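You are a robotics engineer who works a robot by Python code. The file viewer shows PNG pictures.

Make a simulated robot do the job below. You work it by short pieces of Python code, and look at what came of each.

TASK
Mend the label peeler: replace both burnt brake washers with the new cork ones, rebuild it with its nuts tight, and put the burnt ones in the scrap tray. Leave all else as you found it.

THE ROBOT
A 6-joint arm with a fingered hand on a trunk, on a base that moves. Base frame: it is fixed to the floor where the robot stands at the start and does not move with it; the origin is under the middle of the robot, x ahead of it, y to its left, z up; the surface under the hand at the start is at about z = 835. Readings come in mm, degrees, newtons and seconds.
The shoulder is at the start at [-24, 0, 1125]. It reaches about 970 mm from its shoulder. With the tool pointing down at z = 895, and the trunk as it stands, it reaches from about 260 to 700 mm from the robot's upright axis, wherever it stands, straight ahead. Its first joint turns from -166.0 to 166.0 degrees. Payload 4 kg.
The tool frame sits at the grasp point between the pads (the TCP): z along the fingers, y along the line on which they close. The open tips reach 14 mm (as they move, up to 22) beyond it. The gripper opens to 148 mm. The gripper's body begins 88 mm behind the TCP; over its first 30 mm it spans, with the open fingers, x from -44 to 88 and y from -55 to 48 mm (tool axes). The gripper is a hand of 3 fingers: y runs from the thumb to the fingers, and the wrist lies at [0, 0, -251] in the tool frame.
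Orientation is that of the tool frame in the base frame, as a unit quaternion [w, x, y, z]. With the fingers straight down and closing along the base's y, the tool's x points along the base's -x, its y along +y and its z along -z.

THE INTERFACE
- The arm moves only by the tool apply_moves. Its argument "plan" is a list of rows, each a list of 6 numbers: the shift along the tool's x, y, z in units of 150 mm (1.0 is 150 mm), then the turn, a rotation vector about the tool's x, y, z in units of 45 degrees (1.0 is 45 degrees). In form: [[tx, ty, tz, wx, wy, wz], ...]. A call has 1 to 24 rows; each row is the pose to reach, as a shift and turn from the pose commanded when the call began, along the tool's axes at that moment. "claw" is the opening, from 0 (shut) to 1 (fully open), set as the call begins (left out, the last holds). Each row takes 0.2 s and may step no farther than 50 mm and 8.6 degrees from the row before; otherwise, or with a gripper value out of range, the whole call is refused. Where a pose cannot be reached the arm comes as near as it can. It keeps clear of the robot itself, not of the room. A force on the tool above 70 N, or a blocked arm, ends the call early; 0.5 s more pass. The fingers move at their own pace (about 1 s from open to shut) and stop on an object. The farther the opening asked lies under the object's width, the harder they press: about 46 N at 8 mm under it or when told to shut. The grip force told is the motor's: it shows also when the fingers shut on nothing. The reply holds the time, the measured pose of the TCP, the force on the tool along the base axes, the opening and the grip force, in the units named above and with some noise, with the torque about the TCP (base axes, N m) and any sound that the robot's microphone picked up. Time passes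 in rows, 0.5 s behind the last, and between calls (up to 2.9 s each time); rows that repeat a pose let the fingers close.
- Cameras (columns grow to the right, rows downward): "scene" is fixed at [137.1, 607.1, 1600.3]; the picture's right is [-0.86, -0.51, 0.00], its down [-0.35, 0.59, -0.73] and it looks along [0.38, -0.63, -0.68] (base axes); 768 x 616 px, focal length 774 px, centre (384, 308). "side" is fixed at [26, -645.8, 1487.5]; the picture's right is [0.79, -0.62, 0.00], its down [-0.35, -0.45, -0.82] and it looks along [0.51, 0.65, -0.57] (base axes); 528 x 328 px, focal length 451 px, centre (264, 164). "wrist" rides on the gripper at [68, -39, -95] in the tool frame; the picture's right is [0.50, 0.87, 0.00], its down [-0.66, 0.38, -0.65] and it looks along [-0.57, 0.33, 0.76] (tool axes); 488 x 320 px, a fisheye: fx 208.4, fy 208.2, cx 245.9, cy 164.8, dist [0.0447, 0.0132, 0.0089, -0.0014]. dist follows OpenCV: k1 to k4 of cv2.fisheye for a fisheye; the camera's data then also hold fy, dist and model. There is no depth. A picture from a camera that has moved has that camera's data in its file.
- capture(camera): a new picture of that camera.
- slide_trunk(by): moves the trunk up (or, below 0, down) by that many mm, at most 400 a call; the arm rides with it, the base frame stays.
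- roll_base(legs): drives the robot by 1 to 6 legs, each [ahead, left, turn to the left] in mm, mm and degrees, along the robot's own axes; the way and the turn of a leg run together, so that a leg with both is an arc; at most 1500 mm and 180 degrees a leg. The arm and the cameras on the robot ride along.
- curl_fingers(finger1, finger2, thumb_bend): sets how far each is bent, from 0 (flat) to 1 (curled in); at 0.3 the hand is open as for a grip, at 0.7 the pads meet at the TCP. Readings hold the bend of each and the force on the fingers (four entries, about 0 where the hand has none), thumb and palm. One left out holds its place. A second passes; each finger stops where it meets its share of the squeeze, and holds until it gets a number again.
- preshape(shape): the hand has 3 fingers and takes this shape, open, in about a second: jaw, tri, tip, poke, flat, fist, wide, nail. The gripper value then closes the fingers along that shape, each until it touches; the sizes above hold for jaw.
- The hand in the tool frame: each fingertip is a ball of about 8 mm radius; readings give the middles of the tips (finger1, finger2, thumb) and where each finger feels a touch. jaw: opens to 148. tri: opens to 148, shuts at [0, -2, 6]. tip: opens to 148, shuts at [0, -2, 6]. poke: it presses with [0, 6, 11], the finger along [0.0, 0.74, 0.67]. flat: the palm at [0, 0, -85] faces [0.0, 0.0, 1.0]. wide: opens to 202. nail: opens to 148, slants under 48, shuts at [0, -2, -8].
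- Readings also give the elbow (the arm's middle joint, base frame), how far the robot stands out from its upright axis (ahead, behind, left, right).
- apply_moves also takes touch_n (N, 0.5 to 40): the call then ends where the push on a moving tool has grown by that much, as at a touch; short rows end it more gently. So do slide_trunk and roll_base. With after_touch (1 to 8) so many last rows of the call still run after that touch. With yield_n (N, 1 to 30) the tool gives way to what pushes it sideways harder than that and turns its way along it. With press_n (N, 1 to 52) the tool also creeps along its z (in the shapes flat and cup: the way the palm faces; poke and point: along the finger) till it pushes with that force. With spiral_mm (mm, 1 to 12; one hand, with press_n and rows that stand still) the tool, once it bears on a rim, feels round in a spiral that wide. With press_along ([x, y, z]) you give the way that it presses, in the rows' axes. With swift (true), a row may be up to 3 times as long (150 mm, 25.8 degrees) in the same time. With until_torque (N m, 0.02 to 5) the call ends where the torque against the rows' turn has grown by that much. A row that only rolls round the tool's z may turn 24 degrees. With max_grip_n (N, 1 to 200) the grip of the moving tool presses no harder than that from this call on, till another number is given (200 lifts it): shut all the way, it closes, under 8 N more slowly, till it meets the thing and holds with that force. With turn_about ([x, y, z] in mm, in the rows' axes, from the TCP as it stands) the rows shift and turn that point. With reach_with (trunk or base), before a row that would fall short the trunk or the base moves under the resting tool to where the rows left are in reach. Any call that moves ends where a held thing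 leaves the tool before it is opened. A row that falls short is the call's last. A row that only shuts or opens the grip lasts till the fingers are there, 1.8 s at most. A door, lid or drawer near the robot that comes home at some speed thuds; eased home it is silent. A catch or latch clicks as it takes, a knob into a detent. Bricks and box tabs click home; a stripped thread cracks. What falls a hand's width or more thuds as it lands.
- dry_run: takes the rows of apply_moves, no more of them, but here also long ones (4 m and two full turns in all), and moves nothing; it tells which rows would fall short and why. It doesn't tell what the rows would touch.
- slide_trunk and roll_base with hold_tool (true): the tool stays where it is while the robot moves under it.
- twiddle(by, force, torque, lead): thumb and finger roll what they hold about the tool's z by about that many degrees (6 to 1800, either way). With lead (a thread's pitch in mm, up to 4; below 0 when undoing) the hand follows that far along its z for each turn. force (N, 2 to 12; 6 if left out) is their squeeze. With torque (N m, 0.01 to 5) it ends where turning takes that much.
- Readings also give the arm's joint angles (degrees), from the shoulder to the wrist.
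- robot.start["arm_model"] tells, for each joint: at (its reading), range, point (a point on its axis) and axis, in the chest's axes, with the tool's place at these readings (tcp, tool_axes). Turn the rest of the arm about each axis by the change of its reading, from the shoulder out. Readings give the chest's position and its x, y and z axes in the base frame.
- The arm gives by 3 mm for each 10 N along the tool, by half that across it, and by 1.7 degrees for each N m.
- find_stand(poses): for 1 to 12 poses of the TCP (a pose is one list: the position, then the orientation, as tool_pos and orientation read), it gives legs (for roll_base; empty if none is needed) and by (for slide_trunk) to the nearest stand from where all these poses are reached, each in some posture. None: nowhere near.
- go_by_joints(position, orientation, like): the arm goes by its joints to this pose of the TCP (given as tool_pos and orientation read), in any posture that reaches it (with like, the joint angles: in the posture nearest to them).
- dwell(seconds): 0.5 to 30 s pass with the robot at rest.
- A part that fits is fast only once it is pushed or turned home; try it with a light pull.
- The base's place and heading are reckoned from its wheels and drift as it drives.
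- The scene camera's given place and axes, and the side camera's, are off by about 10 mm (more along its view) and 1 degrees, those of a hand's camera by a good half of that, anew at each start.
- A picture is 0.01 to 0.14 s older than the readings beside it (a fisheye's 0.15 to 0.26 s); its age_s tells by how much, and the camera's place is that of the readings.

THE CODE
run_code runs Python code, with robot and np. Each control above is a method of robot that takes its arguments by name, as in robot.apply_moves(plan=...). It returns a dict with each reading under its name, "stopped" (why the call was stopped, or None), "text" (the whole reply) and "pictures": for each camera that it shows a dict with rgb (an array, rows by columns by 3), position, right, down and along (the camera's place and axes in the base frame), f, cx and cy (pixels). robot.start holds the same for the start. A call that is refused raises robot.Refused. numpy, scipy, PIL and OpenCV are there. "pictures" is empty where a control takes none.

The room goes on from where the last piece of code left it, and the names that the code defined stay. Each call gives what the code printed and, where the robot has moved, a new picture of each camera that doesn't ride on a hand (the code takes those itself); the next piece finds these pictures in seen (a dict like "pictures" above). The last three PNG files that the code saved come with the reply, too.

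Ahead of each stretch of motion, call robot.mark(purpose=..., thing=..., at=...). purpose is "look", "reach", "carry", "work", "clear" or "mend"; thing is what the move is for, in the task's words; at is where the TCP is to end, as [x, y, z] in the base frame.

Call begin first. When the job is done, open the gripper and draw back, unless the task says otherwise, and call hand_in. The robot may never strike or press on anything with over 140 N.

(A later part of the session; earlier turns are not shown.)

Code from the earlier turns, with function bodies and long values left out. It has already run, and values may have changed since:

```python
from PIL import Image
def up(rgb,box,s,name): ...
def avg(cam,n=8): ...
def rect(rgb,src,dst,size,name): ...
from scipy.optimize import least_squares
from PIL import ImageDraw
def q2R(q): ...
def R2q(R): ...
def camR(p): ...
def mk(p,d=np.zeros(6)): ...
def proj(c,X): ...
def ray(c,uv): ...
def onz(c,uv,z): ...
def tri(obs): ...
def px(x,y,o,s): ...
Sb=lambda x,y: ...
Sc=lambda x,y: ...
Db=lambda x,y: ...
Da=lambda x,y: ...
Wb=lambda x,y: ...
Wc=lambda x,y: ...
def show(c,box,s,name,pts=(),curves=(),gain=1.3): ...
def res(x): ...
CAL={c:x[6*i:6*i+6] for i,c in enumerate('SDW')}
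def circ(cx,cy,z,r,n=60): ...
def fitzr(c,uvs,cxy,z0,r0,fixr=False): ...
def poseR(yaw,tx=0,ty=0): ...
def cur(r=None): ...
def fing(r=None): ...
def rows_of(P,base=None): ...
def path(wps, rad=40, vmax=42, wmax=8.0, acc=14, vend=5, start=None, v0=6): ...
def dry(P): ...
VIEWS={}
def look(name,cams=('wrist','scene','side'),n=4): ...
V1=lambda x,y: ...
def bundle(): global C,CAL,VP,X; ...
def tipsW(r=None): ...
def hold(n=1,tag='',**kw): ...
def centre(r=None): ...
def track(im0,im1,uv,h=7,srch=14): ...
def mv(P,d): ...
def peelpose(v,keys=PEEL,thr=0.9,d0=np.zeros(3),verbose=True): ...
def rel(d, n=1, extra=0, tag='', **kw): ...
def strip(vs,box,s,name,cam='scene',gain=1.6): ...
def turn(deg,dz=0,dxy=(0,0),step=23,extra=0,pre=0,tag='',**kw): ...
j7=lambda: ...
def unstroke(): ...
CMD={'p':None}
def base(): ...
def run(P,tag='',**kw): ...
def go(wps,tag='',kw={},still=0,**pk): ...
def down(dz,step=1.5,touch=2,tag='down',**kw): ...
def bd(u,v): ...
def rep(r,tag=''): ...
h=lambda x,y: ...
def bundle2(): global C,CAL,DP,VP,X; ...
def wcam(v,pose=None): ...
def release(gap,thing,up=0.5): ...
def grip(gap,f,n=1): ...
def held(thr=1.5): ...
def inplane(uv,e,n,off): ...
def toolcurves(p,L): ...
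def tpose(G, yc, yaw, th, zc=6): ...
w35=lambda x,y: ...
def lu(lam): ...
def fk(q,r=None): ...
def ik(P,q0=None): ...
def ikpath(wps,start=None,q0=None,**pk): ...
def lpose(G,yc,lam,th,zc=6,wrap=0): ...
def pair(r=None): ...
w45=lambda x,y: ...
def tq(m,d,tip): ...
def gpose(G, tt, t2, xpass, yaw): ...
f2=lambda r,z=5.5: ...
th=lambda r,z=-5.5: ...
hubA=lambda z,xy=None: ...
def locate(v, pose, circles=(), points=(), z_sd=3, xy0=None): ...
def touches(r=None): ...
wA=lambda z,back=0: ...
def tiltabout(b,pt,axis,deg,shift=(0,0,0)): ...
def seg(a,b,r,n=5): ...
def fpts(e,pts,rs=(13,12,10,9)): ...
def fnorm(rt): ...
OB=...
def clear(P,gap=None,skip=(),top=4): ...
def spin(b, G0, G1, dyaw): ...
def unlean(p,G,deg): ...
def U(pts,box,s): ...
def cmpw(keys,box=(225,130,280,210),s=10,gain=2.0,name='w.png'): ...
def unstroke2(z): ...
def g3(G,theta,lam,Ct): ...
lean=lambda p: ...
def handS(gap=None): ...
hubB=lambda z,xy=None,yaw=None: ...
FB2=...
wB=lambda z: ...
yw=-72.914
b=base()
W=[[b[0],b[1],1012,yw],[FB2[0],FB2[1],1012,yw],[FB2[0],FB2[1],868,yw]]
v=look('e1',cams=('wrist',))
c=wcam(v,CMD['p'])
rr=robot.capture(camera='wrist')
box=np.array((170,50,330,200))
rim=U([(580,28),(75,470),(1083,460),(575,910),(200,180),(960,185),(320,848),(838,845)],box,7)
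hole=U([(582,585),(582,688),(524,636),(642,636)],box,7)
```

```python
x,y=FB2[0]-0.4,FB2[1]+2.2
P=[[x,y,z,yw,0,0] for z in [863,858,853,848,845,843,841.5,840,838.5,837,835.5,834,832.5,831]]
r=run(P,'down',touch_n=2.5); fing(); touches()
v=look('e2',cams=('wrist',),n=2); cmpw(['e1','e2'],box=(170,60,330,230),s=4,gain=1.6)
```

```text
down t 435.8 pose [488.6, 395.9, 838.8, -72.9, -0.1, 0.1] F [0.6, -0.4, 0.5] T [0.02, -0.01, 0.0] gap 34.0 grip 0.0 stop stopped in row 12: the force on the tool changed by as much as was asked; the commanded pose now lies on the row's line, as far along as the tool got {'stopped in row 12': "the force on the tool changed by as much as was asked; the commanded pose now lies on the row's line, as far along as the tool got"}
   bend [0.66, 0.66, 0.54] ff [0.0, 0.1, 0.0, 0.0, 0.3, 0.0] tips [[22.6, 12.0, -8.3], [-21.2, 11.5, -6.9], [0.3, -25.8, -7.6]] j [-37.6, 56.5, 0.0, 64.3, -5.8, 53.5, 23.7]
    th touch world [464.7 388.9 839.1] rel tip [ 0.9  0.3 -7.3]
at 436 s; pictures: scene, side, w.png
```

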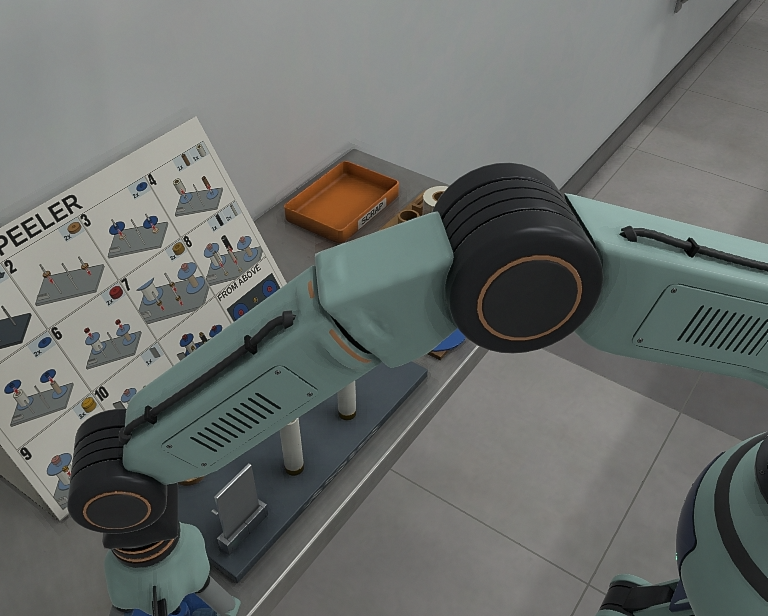

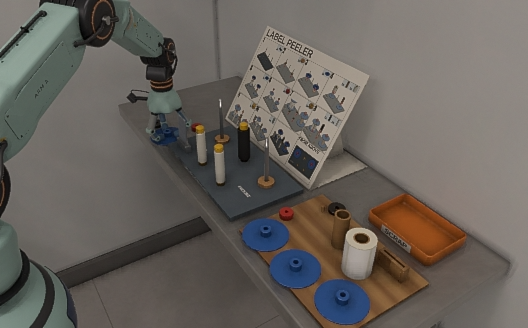

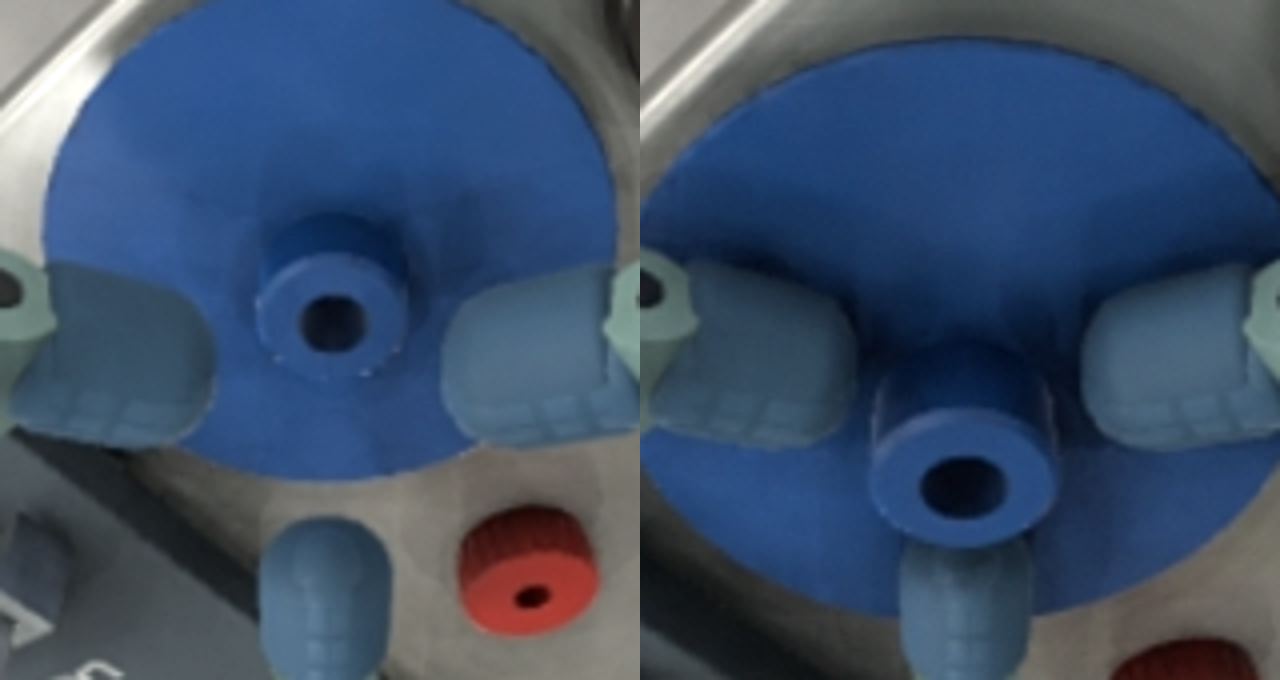

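```python
r=grip(9,9); touches()
if held(2.5):
    robot.mark(purpose='carry',thing='lower flange of the labels reel',at=[586.5,261.3,897])
    b=base()
    r=go([[b[0],b[1],1005,yw],[586.4,261.3,1005,yw],[586.4,261.3,992,yw]],'carry',rad=[45,10,0],vmax=30,acc=9,still=1); fing(); touches(); print(centre())
    v=look('e3'); cmpw(['e2','e3'],box=(170,60,330,230),s=4,gain=1.6)
```

```text
grip t 436.9 pose [487.9, 395.3, 838.9, -72.9, -0.1, 0.1] F [-0.7, 0.1, 0.2] T [0.01, 0.0, 0.0] gap 21.7 grip 6.2 stop None {'mean force': [0.13, -0.1, 0.68]}
   bend [0.71, 0.71, 0.58] ff [4.5, 3.7, 0.0, 0.0, 3.3, 0.1] tips [[16.4, 9.5, -8.8], [-15.2, 8.7, -8.8], [-0.3, -17.3, -10.0]] j [-37.6, 56.3, 0.0, 64.7, -5.8, 53.2, 23.7]
   centre [488.25 396.27 848.1   17.94]
    f1 touch world [490.3 406.8 848. ] rel tip [-1.8 -6.9  0.3]
    f2 touch world [496.9 388.9 847.9] rel tip [-3.8  5.5  0.2]
    th touch world [477.4 393.3 847.4] rel tip [ 6.   3.4 -1.5]
carry n=15 t 440.1 pose [586.1, 259.4, 988.4, -72.9, 0.1, 0.1] F [-0.1, 0.1, -0.3] T [0.01, 0.01, -0.01] gap 20.8 grip 6.4 stop None 
   bend [0.7, 0.71, 0.58] ff [4.6, 3.4, 0.0, 0.0, 3.9, 0.0] tips [[16.1, 7.3, -8.3], [-14.7, 7.9, -10.1], [0.2, -16.9, -9.3]] j [-23.8, 46.9, 0.0, 54.9, -3.2, 71.4, 7.5]
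    f1 touch world [588.4 271.1 996.8] rel tip [ 0.  -5.9  0.1]
    f2 touch world [594.4 252.5 997.5] rel tip [-3.6  4.9 -1. ]
    th touch world [573.8 257.9 997.3] rel tip [ 3.9  3.3 -0.4]
[586.13 259.98 997.63  17.09]
at 440 s; pictures: scene, side, w.png
```

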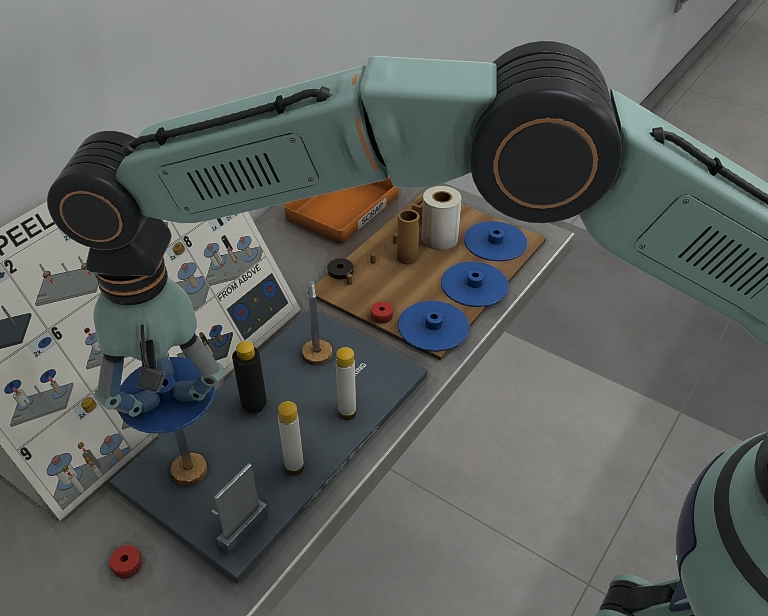

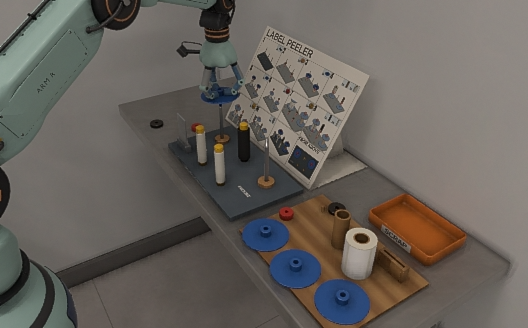

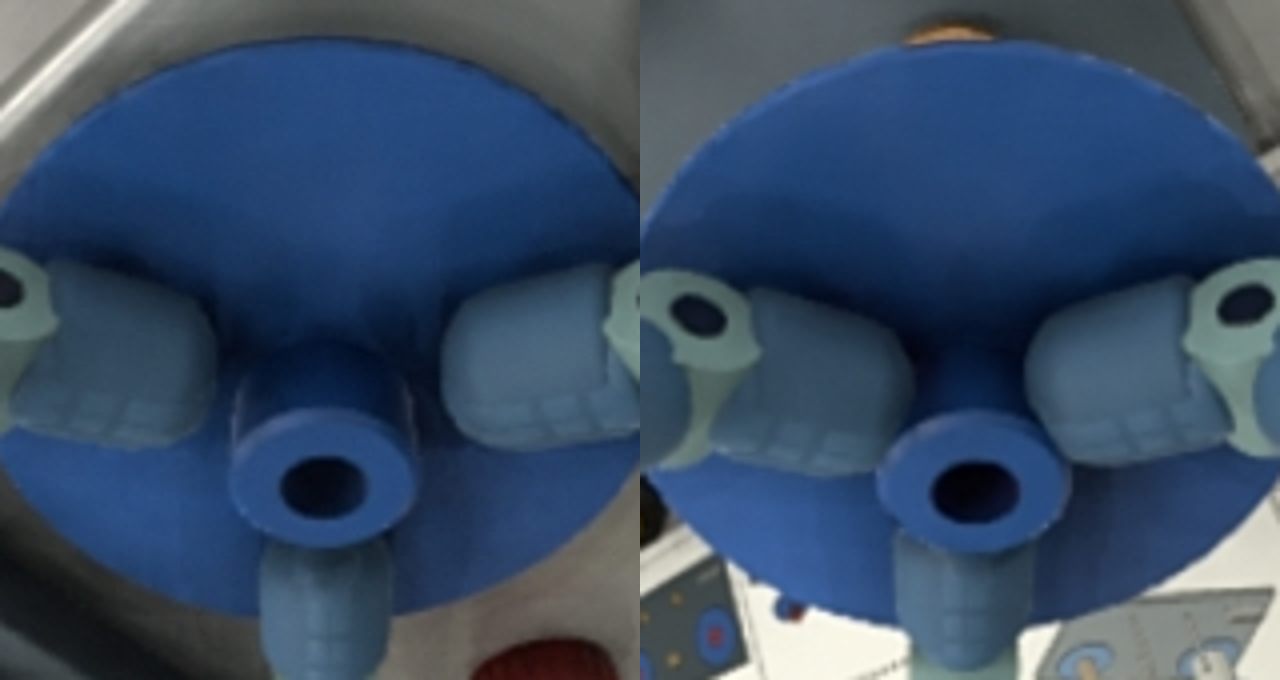

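```python
import cv2
def gray(v): return cv2.cvtColor(v['wrist']['rgb'],cv2.COLOR_RGB2GRAY)
def lk(a,b,p,p0=None,win=15):
    kw=dict(winSize=(win,win),maxLevel=3 if p0 is None else 1,criteria=(3,40,0.005))
    p=np.float32(p).reshape(-1,1,2)
    if p0 is None: q,st,_=cv2.calcOpticalFlowPyrLK(a,b,p,None,**kw)
    else: q,st,_=cv2.calcOpticalFlowPyrLK(a,b,p,np.float32(p0).reshape(-1,1,2).copy(),flags=cv2.OPTFLOW_USE_INITIAL_FLOW,**kw)
    p2,st2,_=cv2.calcOpticalFlowPyrLK(b,a,q,p.copy(),flags=cv2.OPTFLOW_USE_INITIAL_FLOW,**dict(kw,maxLevel=1))
    ok=(st[:,0]==1)&(st2[:,0]==1)&(np.linalg.norm(p2-p,axis=2)[:,0]<0.4)
    return q[:,0],ok
def surf(c,uv):
    # first hit with chart, plate or table
    d=ray(c,uv); o=c['t']; n=np.array([-.870,.075,.487])
    t1=((np.array([640,-38,837])-o)@n)/(d@n); X1=o+d*t1[:,None]; ok1=(t1>0)&(X1[:,2]>837)&(X1[:,2]<1130)&(X1[:,1]>-38)&(X1[:,1]<370)
    t2=(850-o[2])/d[:,2]; X2=o+d*t2[:,None]; ok2=(t2>0)&(X2[:,0]>440)&(X2[:,0]<650)&(X2[:,1]>-30)&(X2[:,1]<320)
    return np.where(ok1[:,None],X1,X2),ok1|ok2
def reloc(vn,pn,vr,pr,rot=True,dbg=None):
    cr=wcam(vr,pr); a,b_=gray(vr),gray(vn)
    p=cv2.goodFeaturesToTrack(a,500,0.01,5)[:,0]; Xw,ok=surf(cr,p); p,Xw=p[ok],Xw[ok]
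    u0=proj(wcam(vn,pn),Xw); q,ok=lk(a,b_,p,u0,win=11); ok&=(np.linalg.norm(q-u0,axis=1)<7)
    p,q,Xw=p[ok],q[ok],Xw[ok]
    def f(d): return np.r_[(proj(wcam(vn,np.array(pn)+d),Xw)-q).ravel(),d[3:]*(8 if rot else 1e3)]
    d=np.zeros(6)
    for fs in (1,0.3): d=least_squares(f,d,loss='cauchy',f_scale=fs).x
    e=np.linalg.norm(f(d)[:-3].reshape(-1,2),axis=1)
    if dbg:
        im=Image.fromarray(vn['wrist']['rgb']).resize((976,640)); dr=ImageDraw.Draw(im)
        for u,x in zip(q,e): dr.ellipse([2*u[0]-2,2*u[1]-2,2*u[0]+2,2*u[1]+2],fill=(0,255,0) if x<0.5 else (255,0,0))
        im.save(dbg)
    return (np.array(pn)+d).round(2),int((e<0.5).sum()),len(e)
pa=np.array([586,261.2,1008,yw,0,0]); pb=np.array([586.5,261.7,955.5,yw,0,0])
print(reloc(VIEWS['c2b'],pb,VIEWS['c2a'],pa), reloc(VIEWS['c2b'],pb,VIEWS['c2a'],pa,rot=False))
for rot in (True,False):
    print(reloc(VIEWS['e3'],CMD['p'],VIEWS['c2a'],pa,rot=rot,dbg='w.png'), reloc(VIEWS['e3'],CMD['p'],VIEWS['c2b'],pb,rot=rot))
# bore in the hand
c0=wcam(VIEWS['e3'],[0,0,0,yw,0,0])
for z in (12.5,13.5,14.5): print('flange bore',z,onz(c0,np.array([[253.75,183.]]),z).round(2))
for z in (10,11,12): print('cork bore',z,onz(c0,np.array([[249.5,175.7]]),z).round(2))
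```

```text
(array([586.02, 262.28, 956.22, -72.92,   0.06,  -0.09]), 90, 125) (array([586.12, 262.3 , 956.29, -72.91,   0.  ,  -0.  ]), 89, 125)
(array([586.54, 261.75, 995.34, -72.91,   0.16,  -0.03]), 157, 179) (array([586.98, 261.27, 994.3 , -72.9 ,   0.05,   0.04]), 103, 130)
(array([586.56, 261.94, 995.16, -72.91,   0.  ,  -0.  ]), 152, 179) (array([586.93, 261.36, 994.14, -72.91,   0.  ,   0.  ]), 104, 130)
flange bore 12.5 [[ 1.49 -0.1  12.5 ]]
flange bore 13.5 [[ 0.71  0.56 13.5 ]]
flange bore 14.5 [[-0.07  1.21 14.5 ]]
cork bore 10 [[-1.99  0.19 10.  ]]
cork bore 11 [[-2.7   0.83 11.  ]]
cork bore 12 [[-3.41  1.46 12.  ]]
at 440 s; pictures: w.png
```

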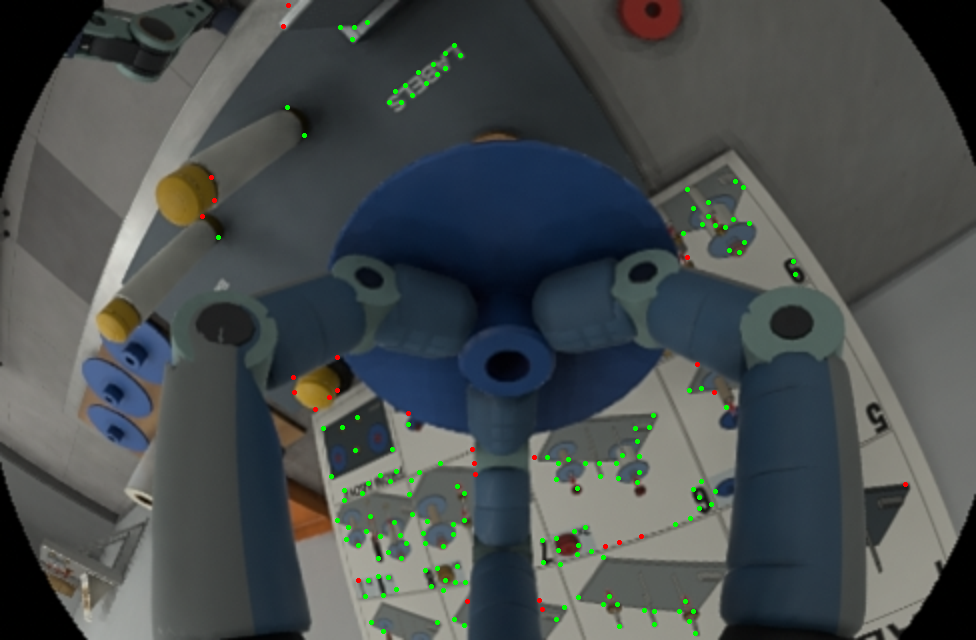

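```python
x,y=584.7,260.4
P=[[585.3,260.7,989,yw,0,0]]+[[x,y,z,yw,0,0] for z in [986,983,980,977,973,969,965,962,959,956,952]+list(np.arange(947,896,-5.))]
print(len(P))
r=run(P,'thread',touch_n=2.5); fing(); touches()
v=look('e4'); cmpw(['e3','e4'],box=(200,120,310,260),s=6,gain=1.8)
```

```text
23
thread t 442.9 pose [585.2, 259.7, 958.9, -72.9, 0.1, 0.1] F [0.5, -0.6, -0.1] T [0.0, -0.01, -0.02] gap 20.8 grip 7.7 stop stopped in row 12: the force on the tool changed by as much as was asked; the commanded pose now lies on the row's line, as far along as the tool got {'stopped in row 12': "the force on the tool changed by as much as was asked; the commanded pose now lies on the row's line, as far along as the tool got"}
   bend [0.71, 0.71, 0.58] ff [4.9, 4.6, 0.0, 0.0, 4.6, 0.1] tips [[16.1, 7.3, -8.3], [-15.1, 7.8, -8.8], [-0.9, -18.0, -9.1]] j [-23.7, 48.4, 0.0, 57.1, -3.3, 67.6, 7.7]
    f1 touch world [586.9 271.8 967.6] rel tip [-0.5 -5.4  0.4]
    f2 touch world [593.  251.8 966.8] rel tip [-4.1  4.3 -0.9]
    th touch world [572.8 257.  968.1] rel tip [4.6 3.5 0.1]
at 443 s; pictures: scene, side, w.png
```

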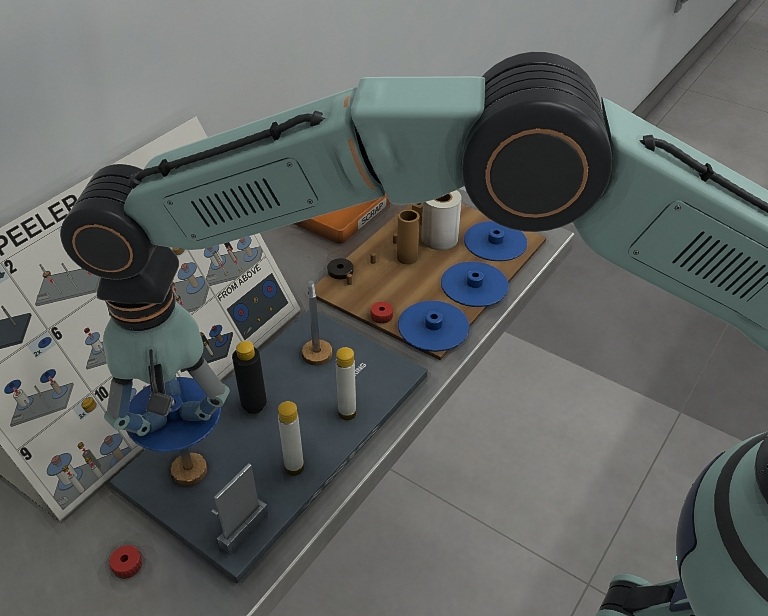

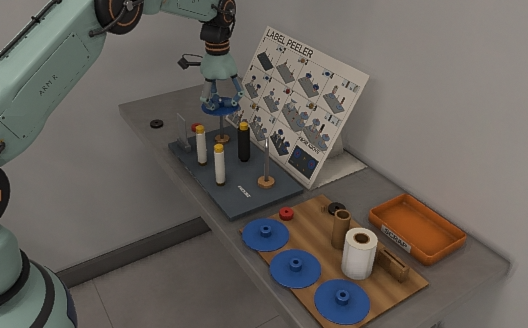

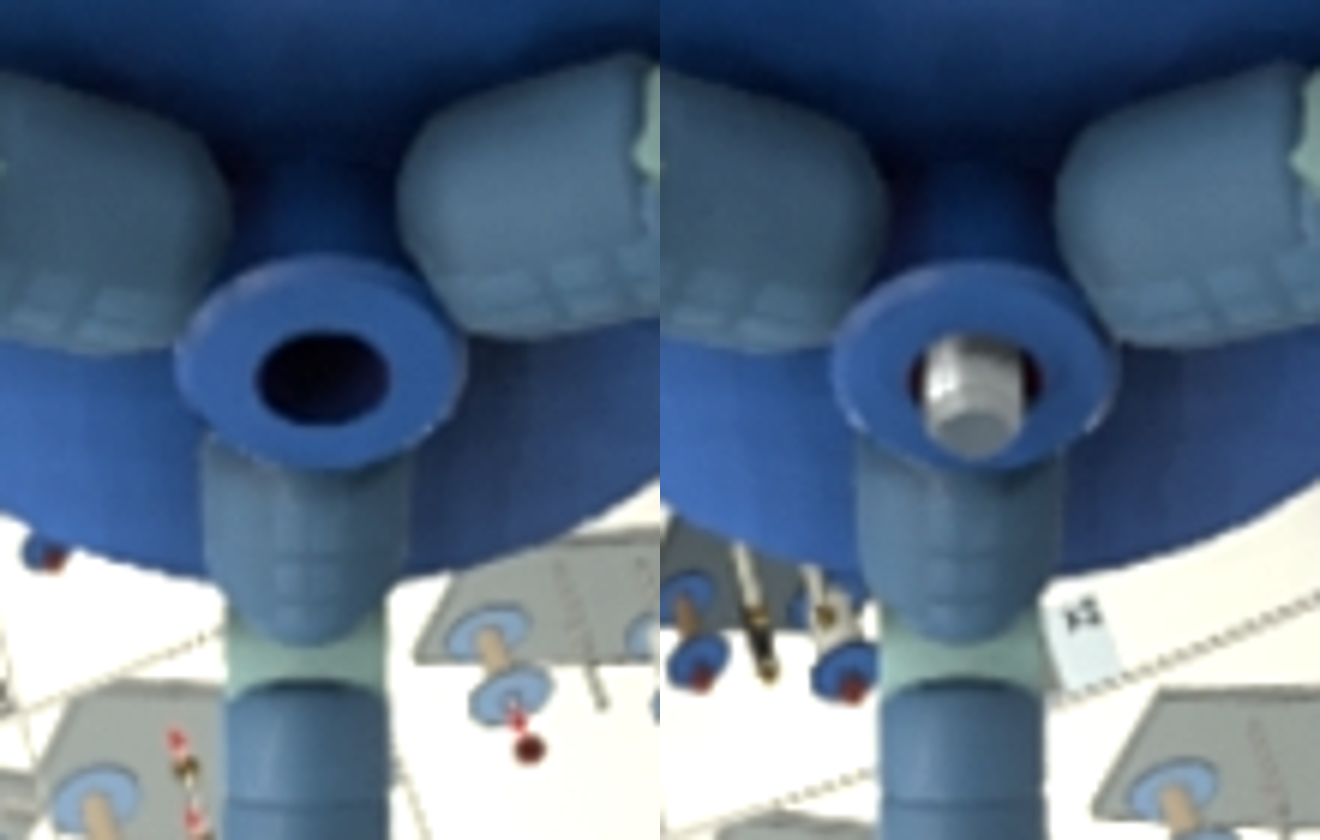

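```python
CMD['p']=np.array([584.7,260.4,958,yw,0,0])
x,y=584.8,259.8
P=[[x,y,z,yw,0,0] for z in [956,953,949]+list(np.arange(944,898,-5.))+[897]]
r=run(P,'thread',touch_n=4); fing(); touches()
v=look('e5'); cmpw(['e4','e5'],box=(200,120,310,260),s=6,gain=1.8)
```

```text
thread t 446.2 pose [586.2, 258.9, 898.3, -72.9, 0.1, 0.1] F [-0.6, -0.1, -0.1] T [0.0, 0.02, 0.0] gap 20.1 grip 6.3 stop None 
   bend [0.71, 0.71, 0.58] ff [4.4, 3.1, 0.1, 0.0, 4.2, 0.0] tips [[16.1, 7.3, -8.3], [-14.7, 7.3, -9.2], [-0.4, -17.1, -9.5]] j [-23.3, 52.5, 0.0, 59.4, -3.5, 61.2, 7.7]
    f1 touch world [587.7 270.2 907.5] rel tip [-0.7 -6.2  0.9]
    f2 touch world [593.9 251.8 907.2] rel tip [-3.6  4.9 -0.3]
    th touch world [575.1 256.3 907.2] rel tip [ 5.1  2.8 -0.6]
at 446 s; pictures: scene, side, w.png
```

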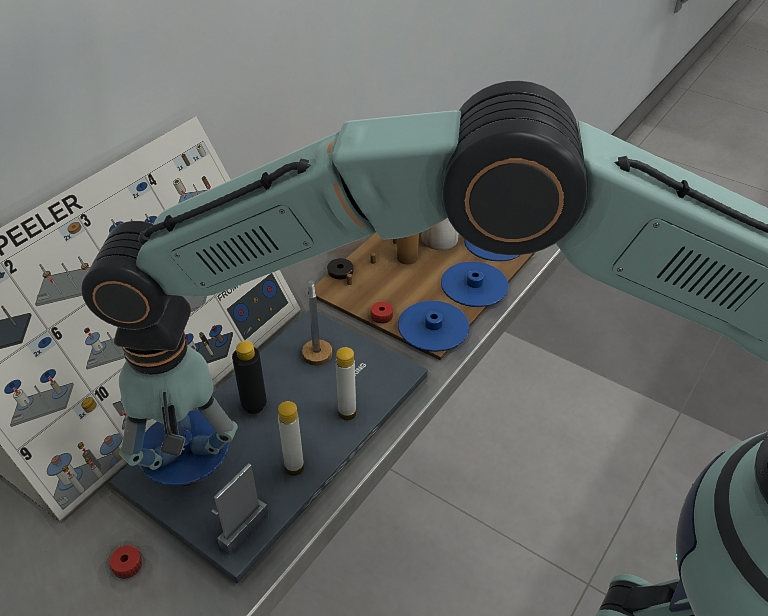

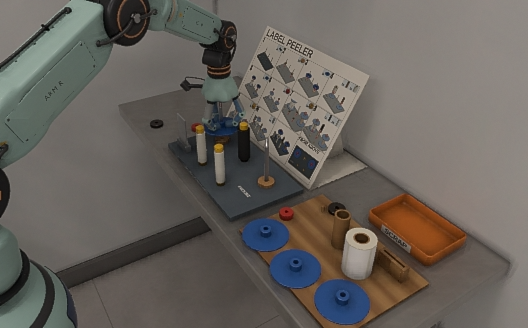

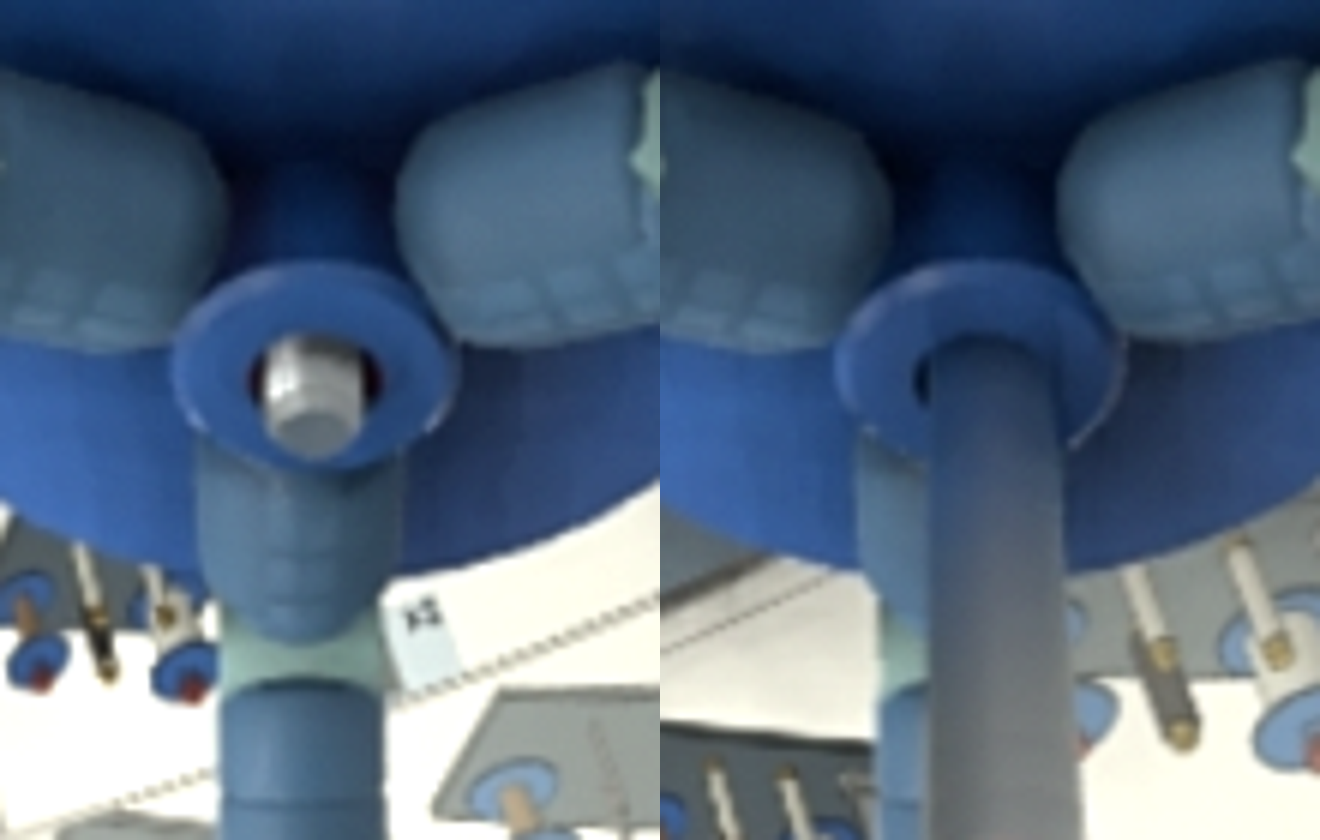

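```python
release(34,'lower flange of the labels reel')
v=look('e6')
S=mk(VIEWS['e3']['scene'],CAL['S']); D=mk(VIEWS['e3']['side'],CAL['D'])
cv=[circ(537,-195,921,16,30),circ(538,-282.5,921,29,40),circ(442.5,-212,847,50),circ(452.5,-102,847,50),circ(458,-321,847,50),circ(529,-86,859,16,30)]
a=show(S,(360,170,540,360),5,None,curves=cv); b_=show(D,(230,185,400,328),6,None,curves=cv)
o=Image.new('RGB',(a.width+b_.width,a.height)); o.paste(a,(0,0)); o.paste(b_,(a.width,0)); o.save('s.png')
Image.fromarray(np.clip(v['wrist']['rgb']*1.4,0,255).astype(np.uint8)).resize((976,640),Image.BICUBIC).save('w.png')
ims=[]
for k in ['b14','k0','k1','k2','k3','k4','k5']:
    if 'side' in VIEWS[k]: ims.append((k,Image.fromarray(VIEWS[k]['side']['rgb']).crop((290,130,410,290)).resize((240,320)))); print(k,VIEWS[k]['r']['clock'],cur(VIEWS[k]['r']).round(0))
o=Image.new('RGB',(240*len(ims),320))
for i,(k,im) in enumerate(ims): o.paste(im,(240*i,0))
o.save('d.png')
```

```text
open t 447.2 pose [585.8, 258.6, 898.2, -72.9, -0.1, 0.1] F [0.6, -0.3, -0.6] T [0.04, 0.0, 0.01] gap 33.1 grip 0.1 stop None 
b14 399.2 [484. 487. 842. -26. -15. -18.]
k0 407.2 [ 574. -132.  872.  -73.    0.    0.]
k1 410.5 [ 575. -131.  844.  -73.   -0.   -0.]
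k2 411.8 [ 574. -133.  863.  -73.    0.    0.]
k3 416.4 [ 574. -132.  843.  -73.   -0.   -0.]
k4 417.8 [ 574. -132.  862.  -73.   -0.    0.]
k5 422.1 [ 586.  261. 1007.  -73.   -0.    0.]
at 447 s; pictures: scene, side, s.png, w.png, d.png
```

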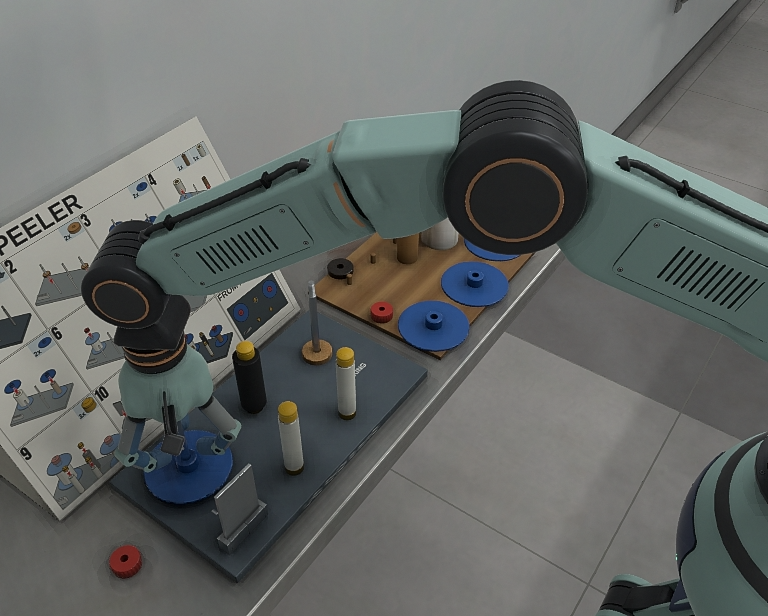

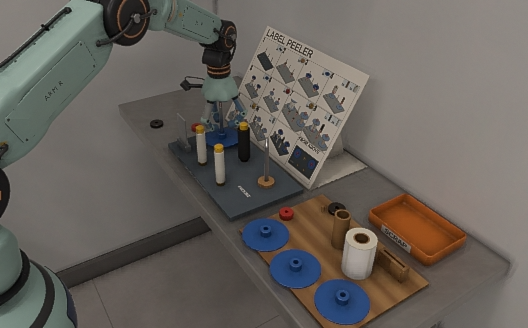

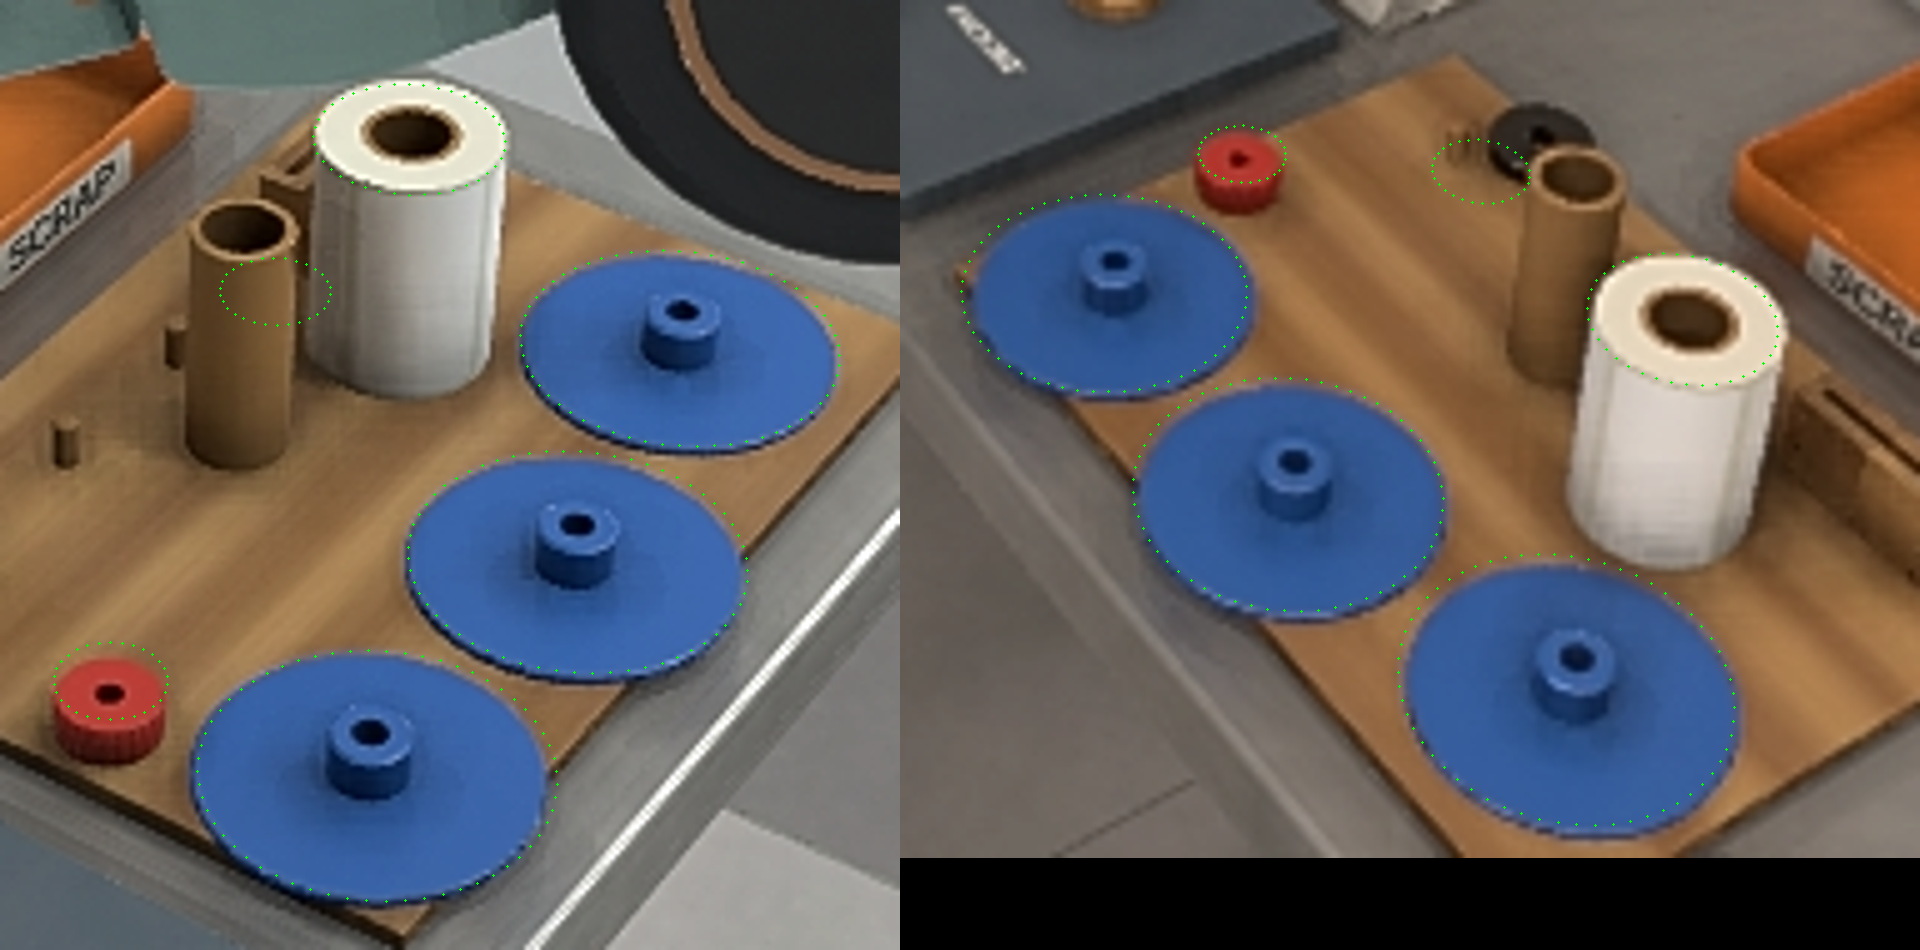

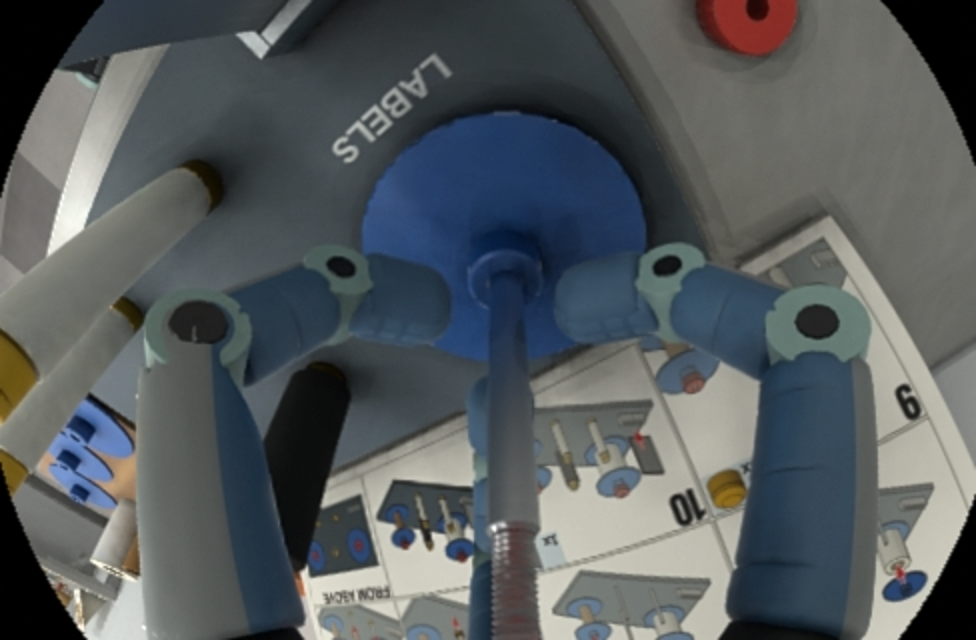

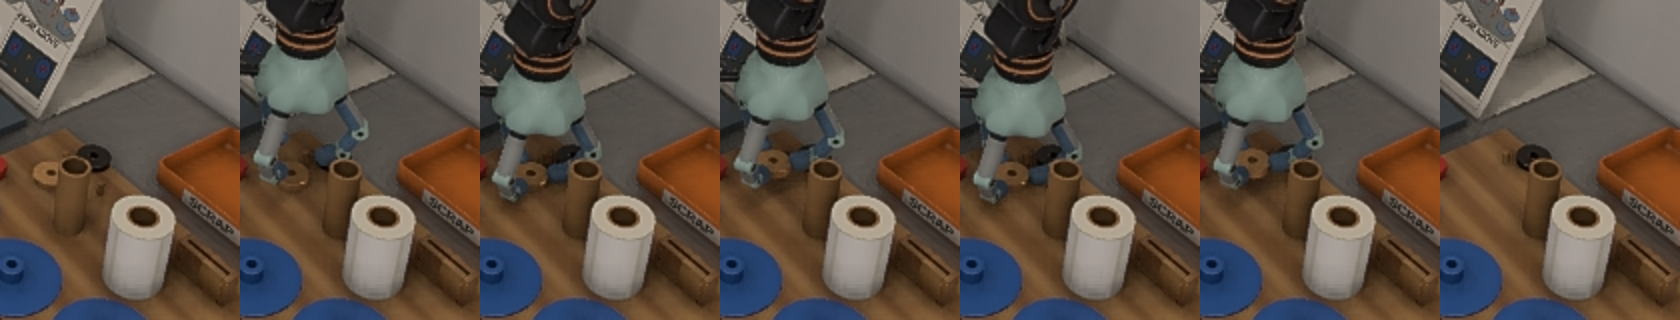

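```python
def T2(us,ud): return tri([(S,np.array([[us[0]/5+360,us[1]/5+170]])),(D,np.array([[(ud[0]-900)/6+230,ud[1]/6+185]]))])
for n,us,ud in (('core',(243,230),(1580,178)),('roll',(411,134),(1690,320)),('FA2',(577,524),(1295,462)),('FA1',(370,732),(1114,261)),('FB1',(682,310),(1576,658)),('nutA',(110,693),(1239,159))):
    print(n,T2(us,ud).round(1))
CO=T2((243,230),(1580,178))[:2]; OB['core']=(CO[0],CO[1],16,921)
for k in ('FB2','FB2h'): OB.pop(k)
b=base()
for y2 in (-73,-90,-100,-60):
    W=[[b[0],b[1],1015,yw],[442.5,-211,1015,y2],[442.5,-211,868,y2]]
    P=path(W,start=b,rad=[20,90,0])
    print(y2,len(P),clear(P[4:],gap='26',skip=('FA2','FA2h')),clear([np.r_[442.5,-211,846,y2,0,0]],gap='26',skip=('FA2','FA2h')),clear([np.r_[561.8,31,z,y2,0,0] for z in (897,930,960)],gap='26',skip=('spA',)))
```

```text
core [ 560.1 -217.3  920.8]
roll [ 538.7 -284.9  921.2]
FA2 [ 444.1 -212.8  859.2]
FA1 [ 455.9 -103.2  859.4]
FB1 [ 459.2 -322.7  859.3]
nutA [528.5 -84.6 855.7]
-73 21 [('roll', (15.6, 19)), ('FA1', (26.7, 9)), ('FB1', (35.6, 24)), ('spA', (38.6, 27))] [('FA1', (8.2, 9)), ('roll', (15.6, 19)), ('FB1', (22.7, 24)), ('FA1h', (32.5, 4))] [('r1', (17.5, 45)), ('r3', (18.3, 4)), ('chart', (66.8, 24)), ('r2', (80.6, 45))]
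-90 21 [('roll', (24.8, 19)), ('FA1', (29.4, 9)), ('FB1', (29.5, 24)), ('spA', (38.8, 27))] [('FA1', (13.3, 9)), ('FB1', (13.4, 24)), ('roll', (24.8, 19)), ('FB1h', (40.8, 19))] [('r3', (26.9, 4)), ('r1', (27.5, 45)), ('r2', (72.5, 45)), ('chart', (75.5, 24))]
-100 21 [('FB1', (27.7, 24)), ('FA1', (32.8, 9)), ('roll', (33.7, 19)), ('spB', (38.9, 13))] [('FB1', (10.2, 24)), ('FA1', (18.7, 9)), ('roll', (33.7, 19)), ('FB1h', (35.2, 19))] [('r3', (29.5, 45)), ('r1', (32.2, 34)), ('r2', (72.8, 45)), ('chart', (75.4, 9))]
-60 21 [('roll', (15.8, 19)), ('FA1', (26.5, 9)), ('spA', (38.6, 27)), ('spB', (39.0, 13))] [('FA1', (7.9, 9)), ('roll', (15.8, 19)), ('FA1h', (31.9, 4)), ('FB1', (31.9, 24))] [('r1', (17.1, 45)), ('r3', (19.5, 4)), ('chart', (60.7, 19)), ('nutA', (83.2, 39))]
at 447 s; pictures: none, as the robot has not moved
```

```python
ya=-92.; FA2=np.array([443,-211.])
robot.mark(purpose='reach',thing='lower flange of the backing reel',at=[443,-211,846])
W=[[b[0],b[1],1015,yw],[443,-211,1015,ya],[443,-211,872,ya]]
r=go(W,'to FA2',rad=[20,90,0],still=1); fing()
v=look('e7'); c=wcam(v,CMD['p'])
show(c,(170,50,330,200),7,'w.png',curves=[circ(FA2[0],FA2[1],859.5,12),circ(FA2[0],FA2[1],859.5,5.5,20),circ(FA2[0],FA2[1],845.5,50,120)],gain=1.5)
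```

```text
to FA2 n=21 t 451.5 pose [441.9, -211.3, 869.2, -91.9, 0.2, 0.3] F [-0.4, 0.9, 0.3] T [0.01, 0.03, 0.02] gap 34.1 grip 0.0 stop None 
   bend [0.66, 0.65, 0.54] ff [0.1, 0.1, 0.1, 0.0, 0.0, 0.1] tips [[21.7, 12.2, -9.2], [-21.7, 13.0, -7.5], [-0.3, -24.8, -8.0]] j [24.6, 35.3, 0.0, 101.6, 5.4, 36.6, -26.8]
at 451 s; pictures: scene, side, w.png
```

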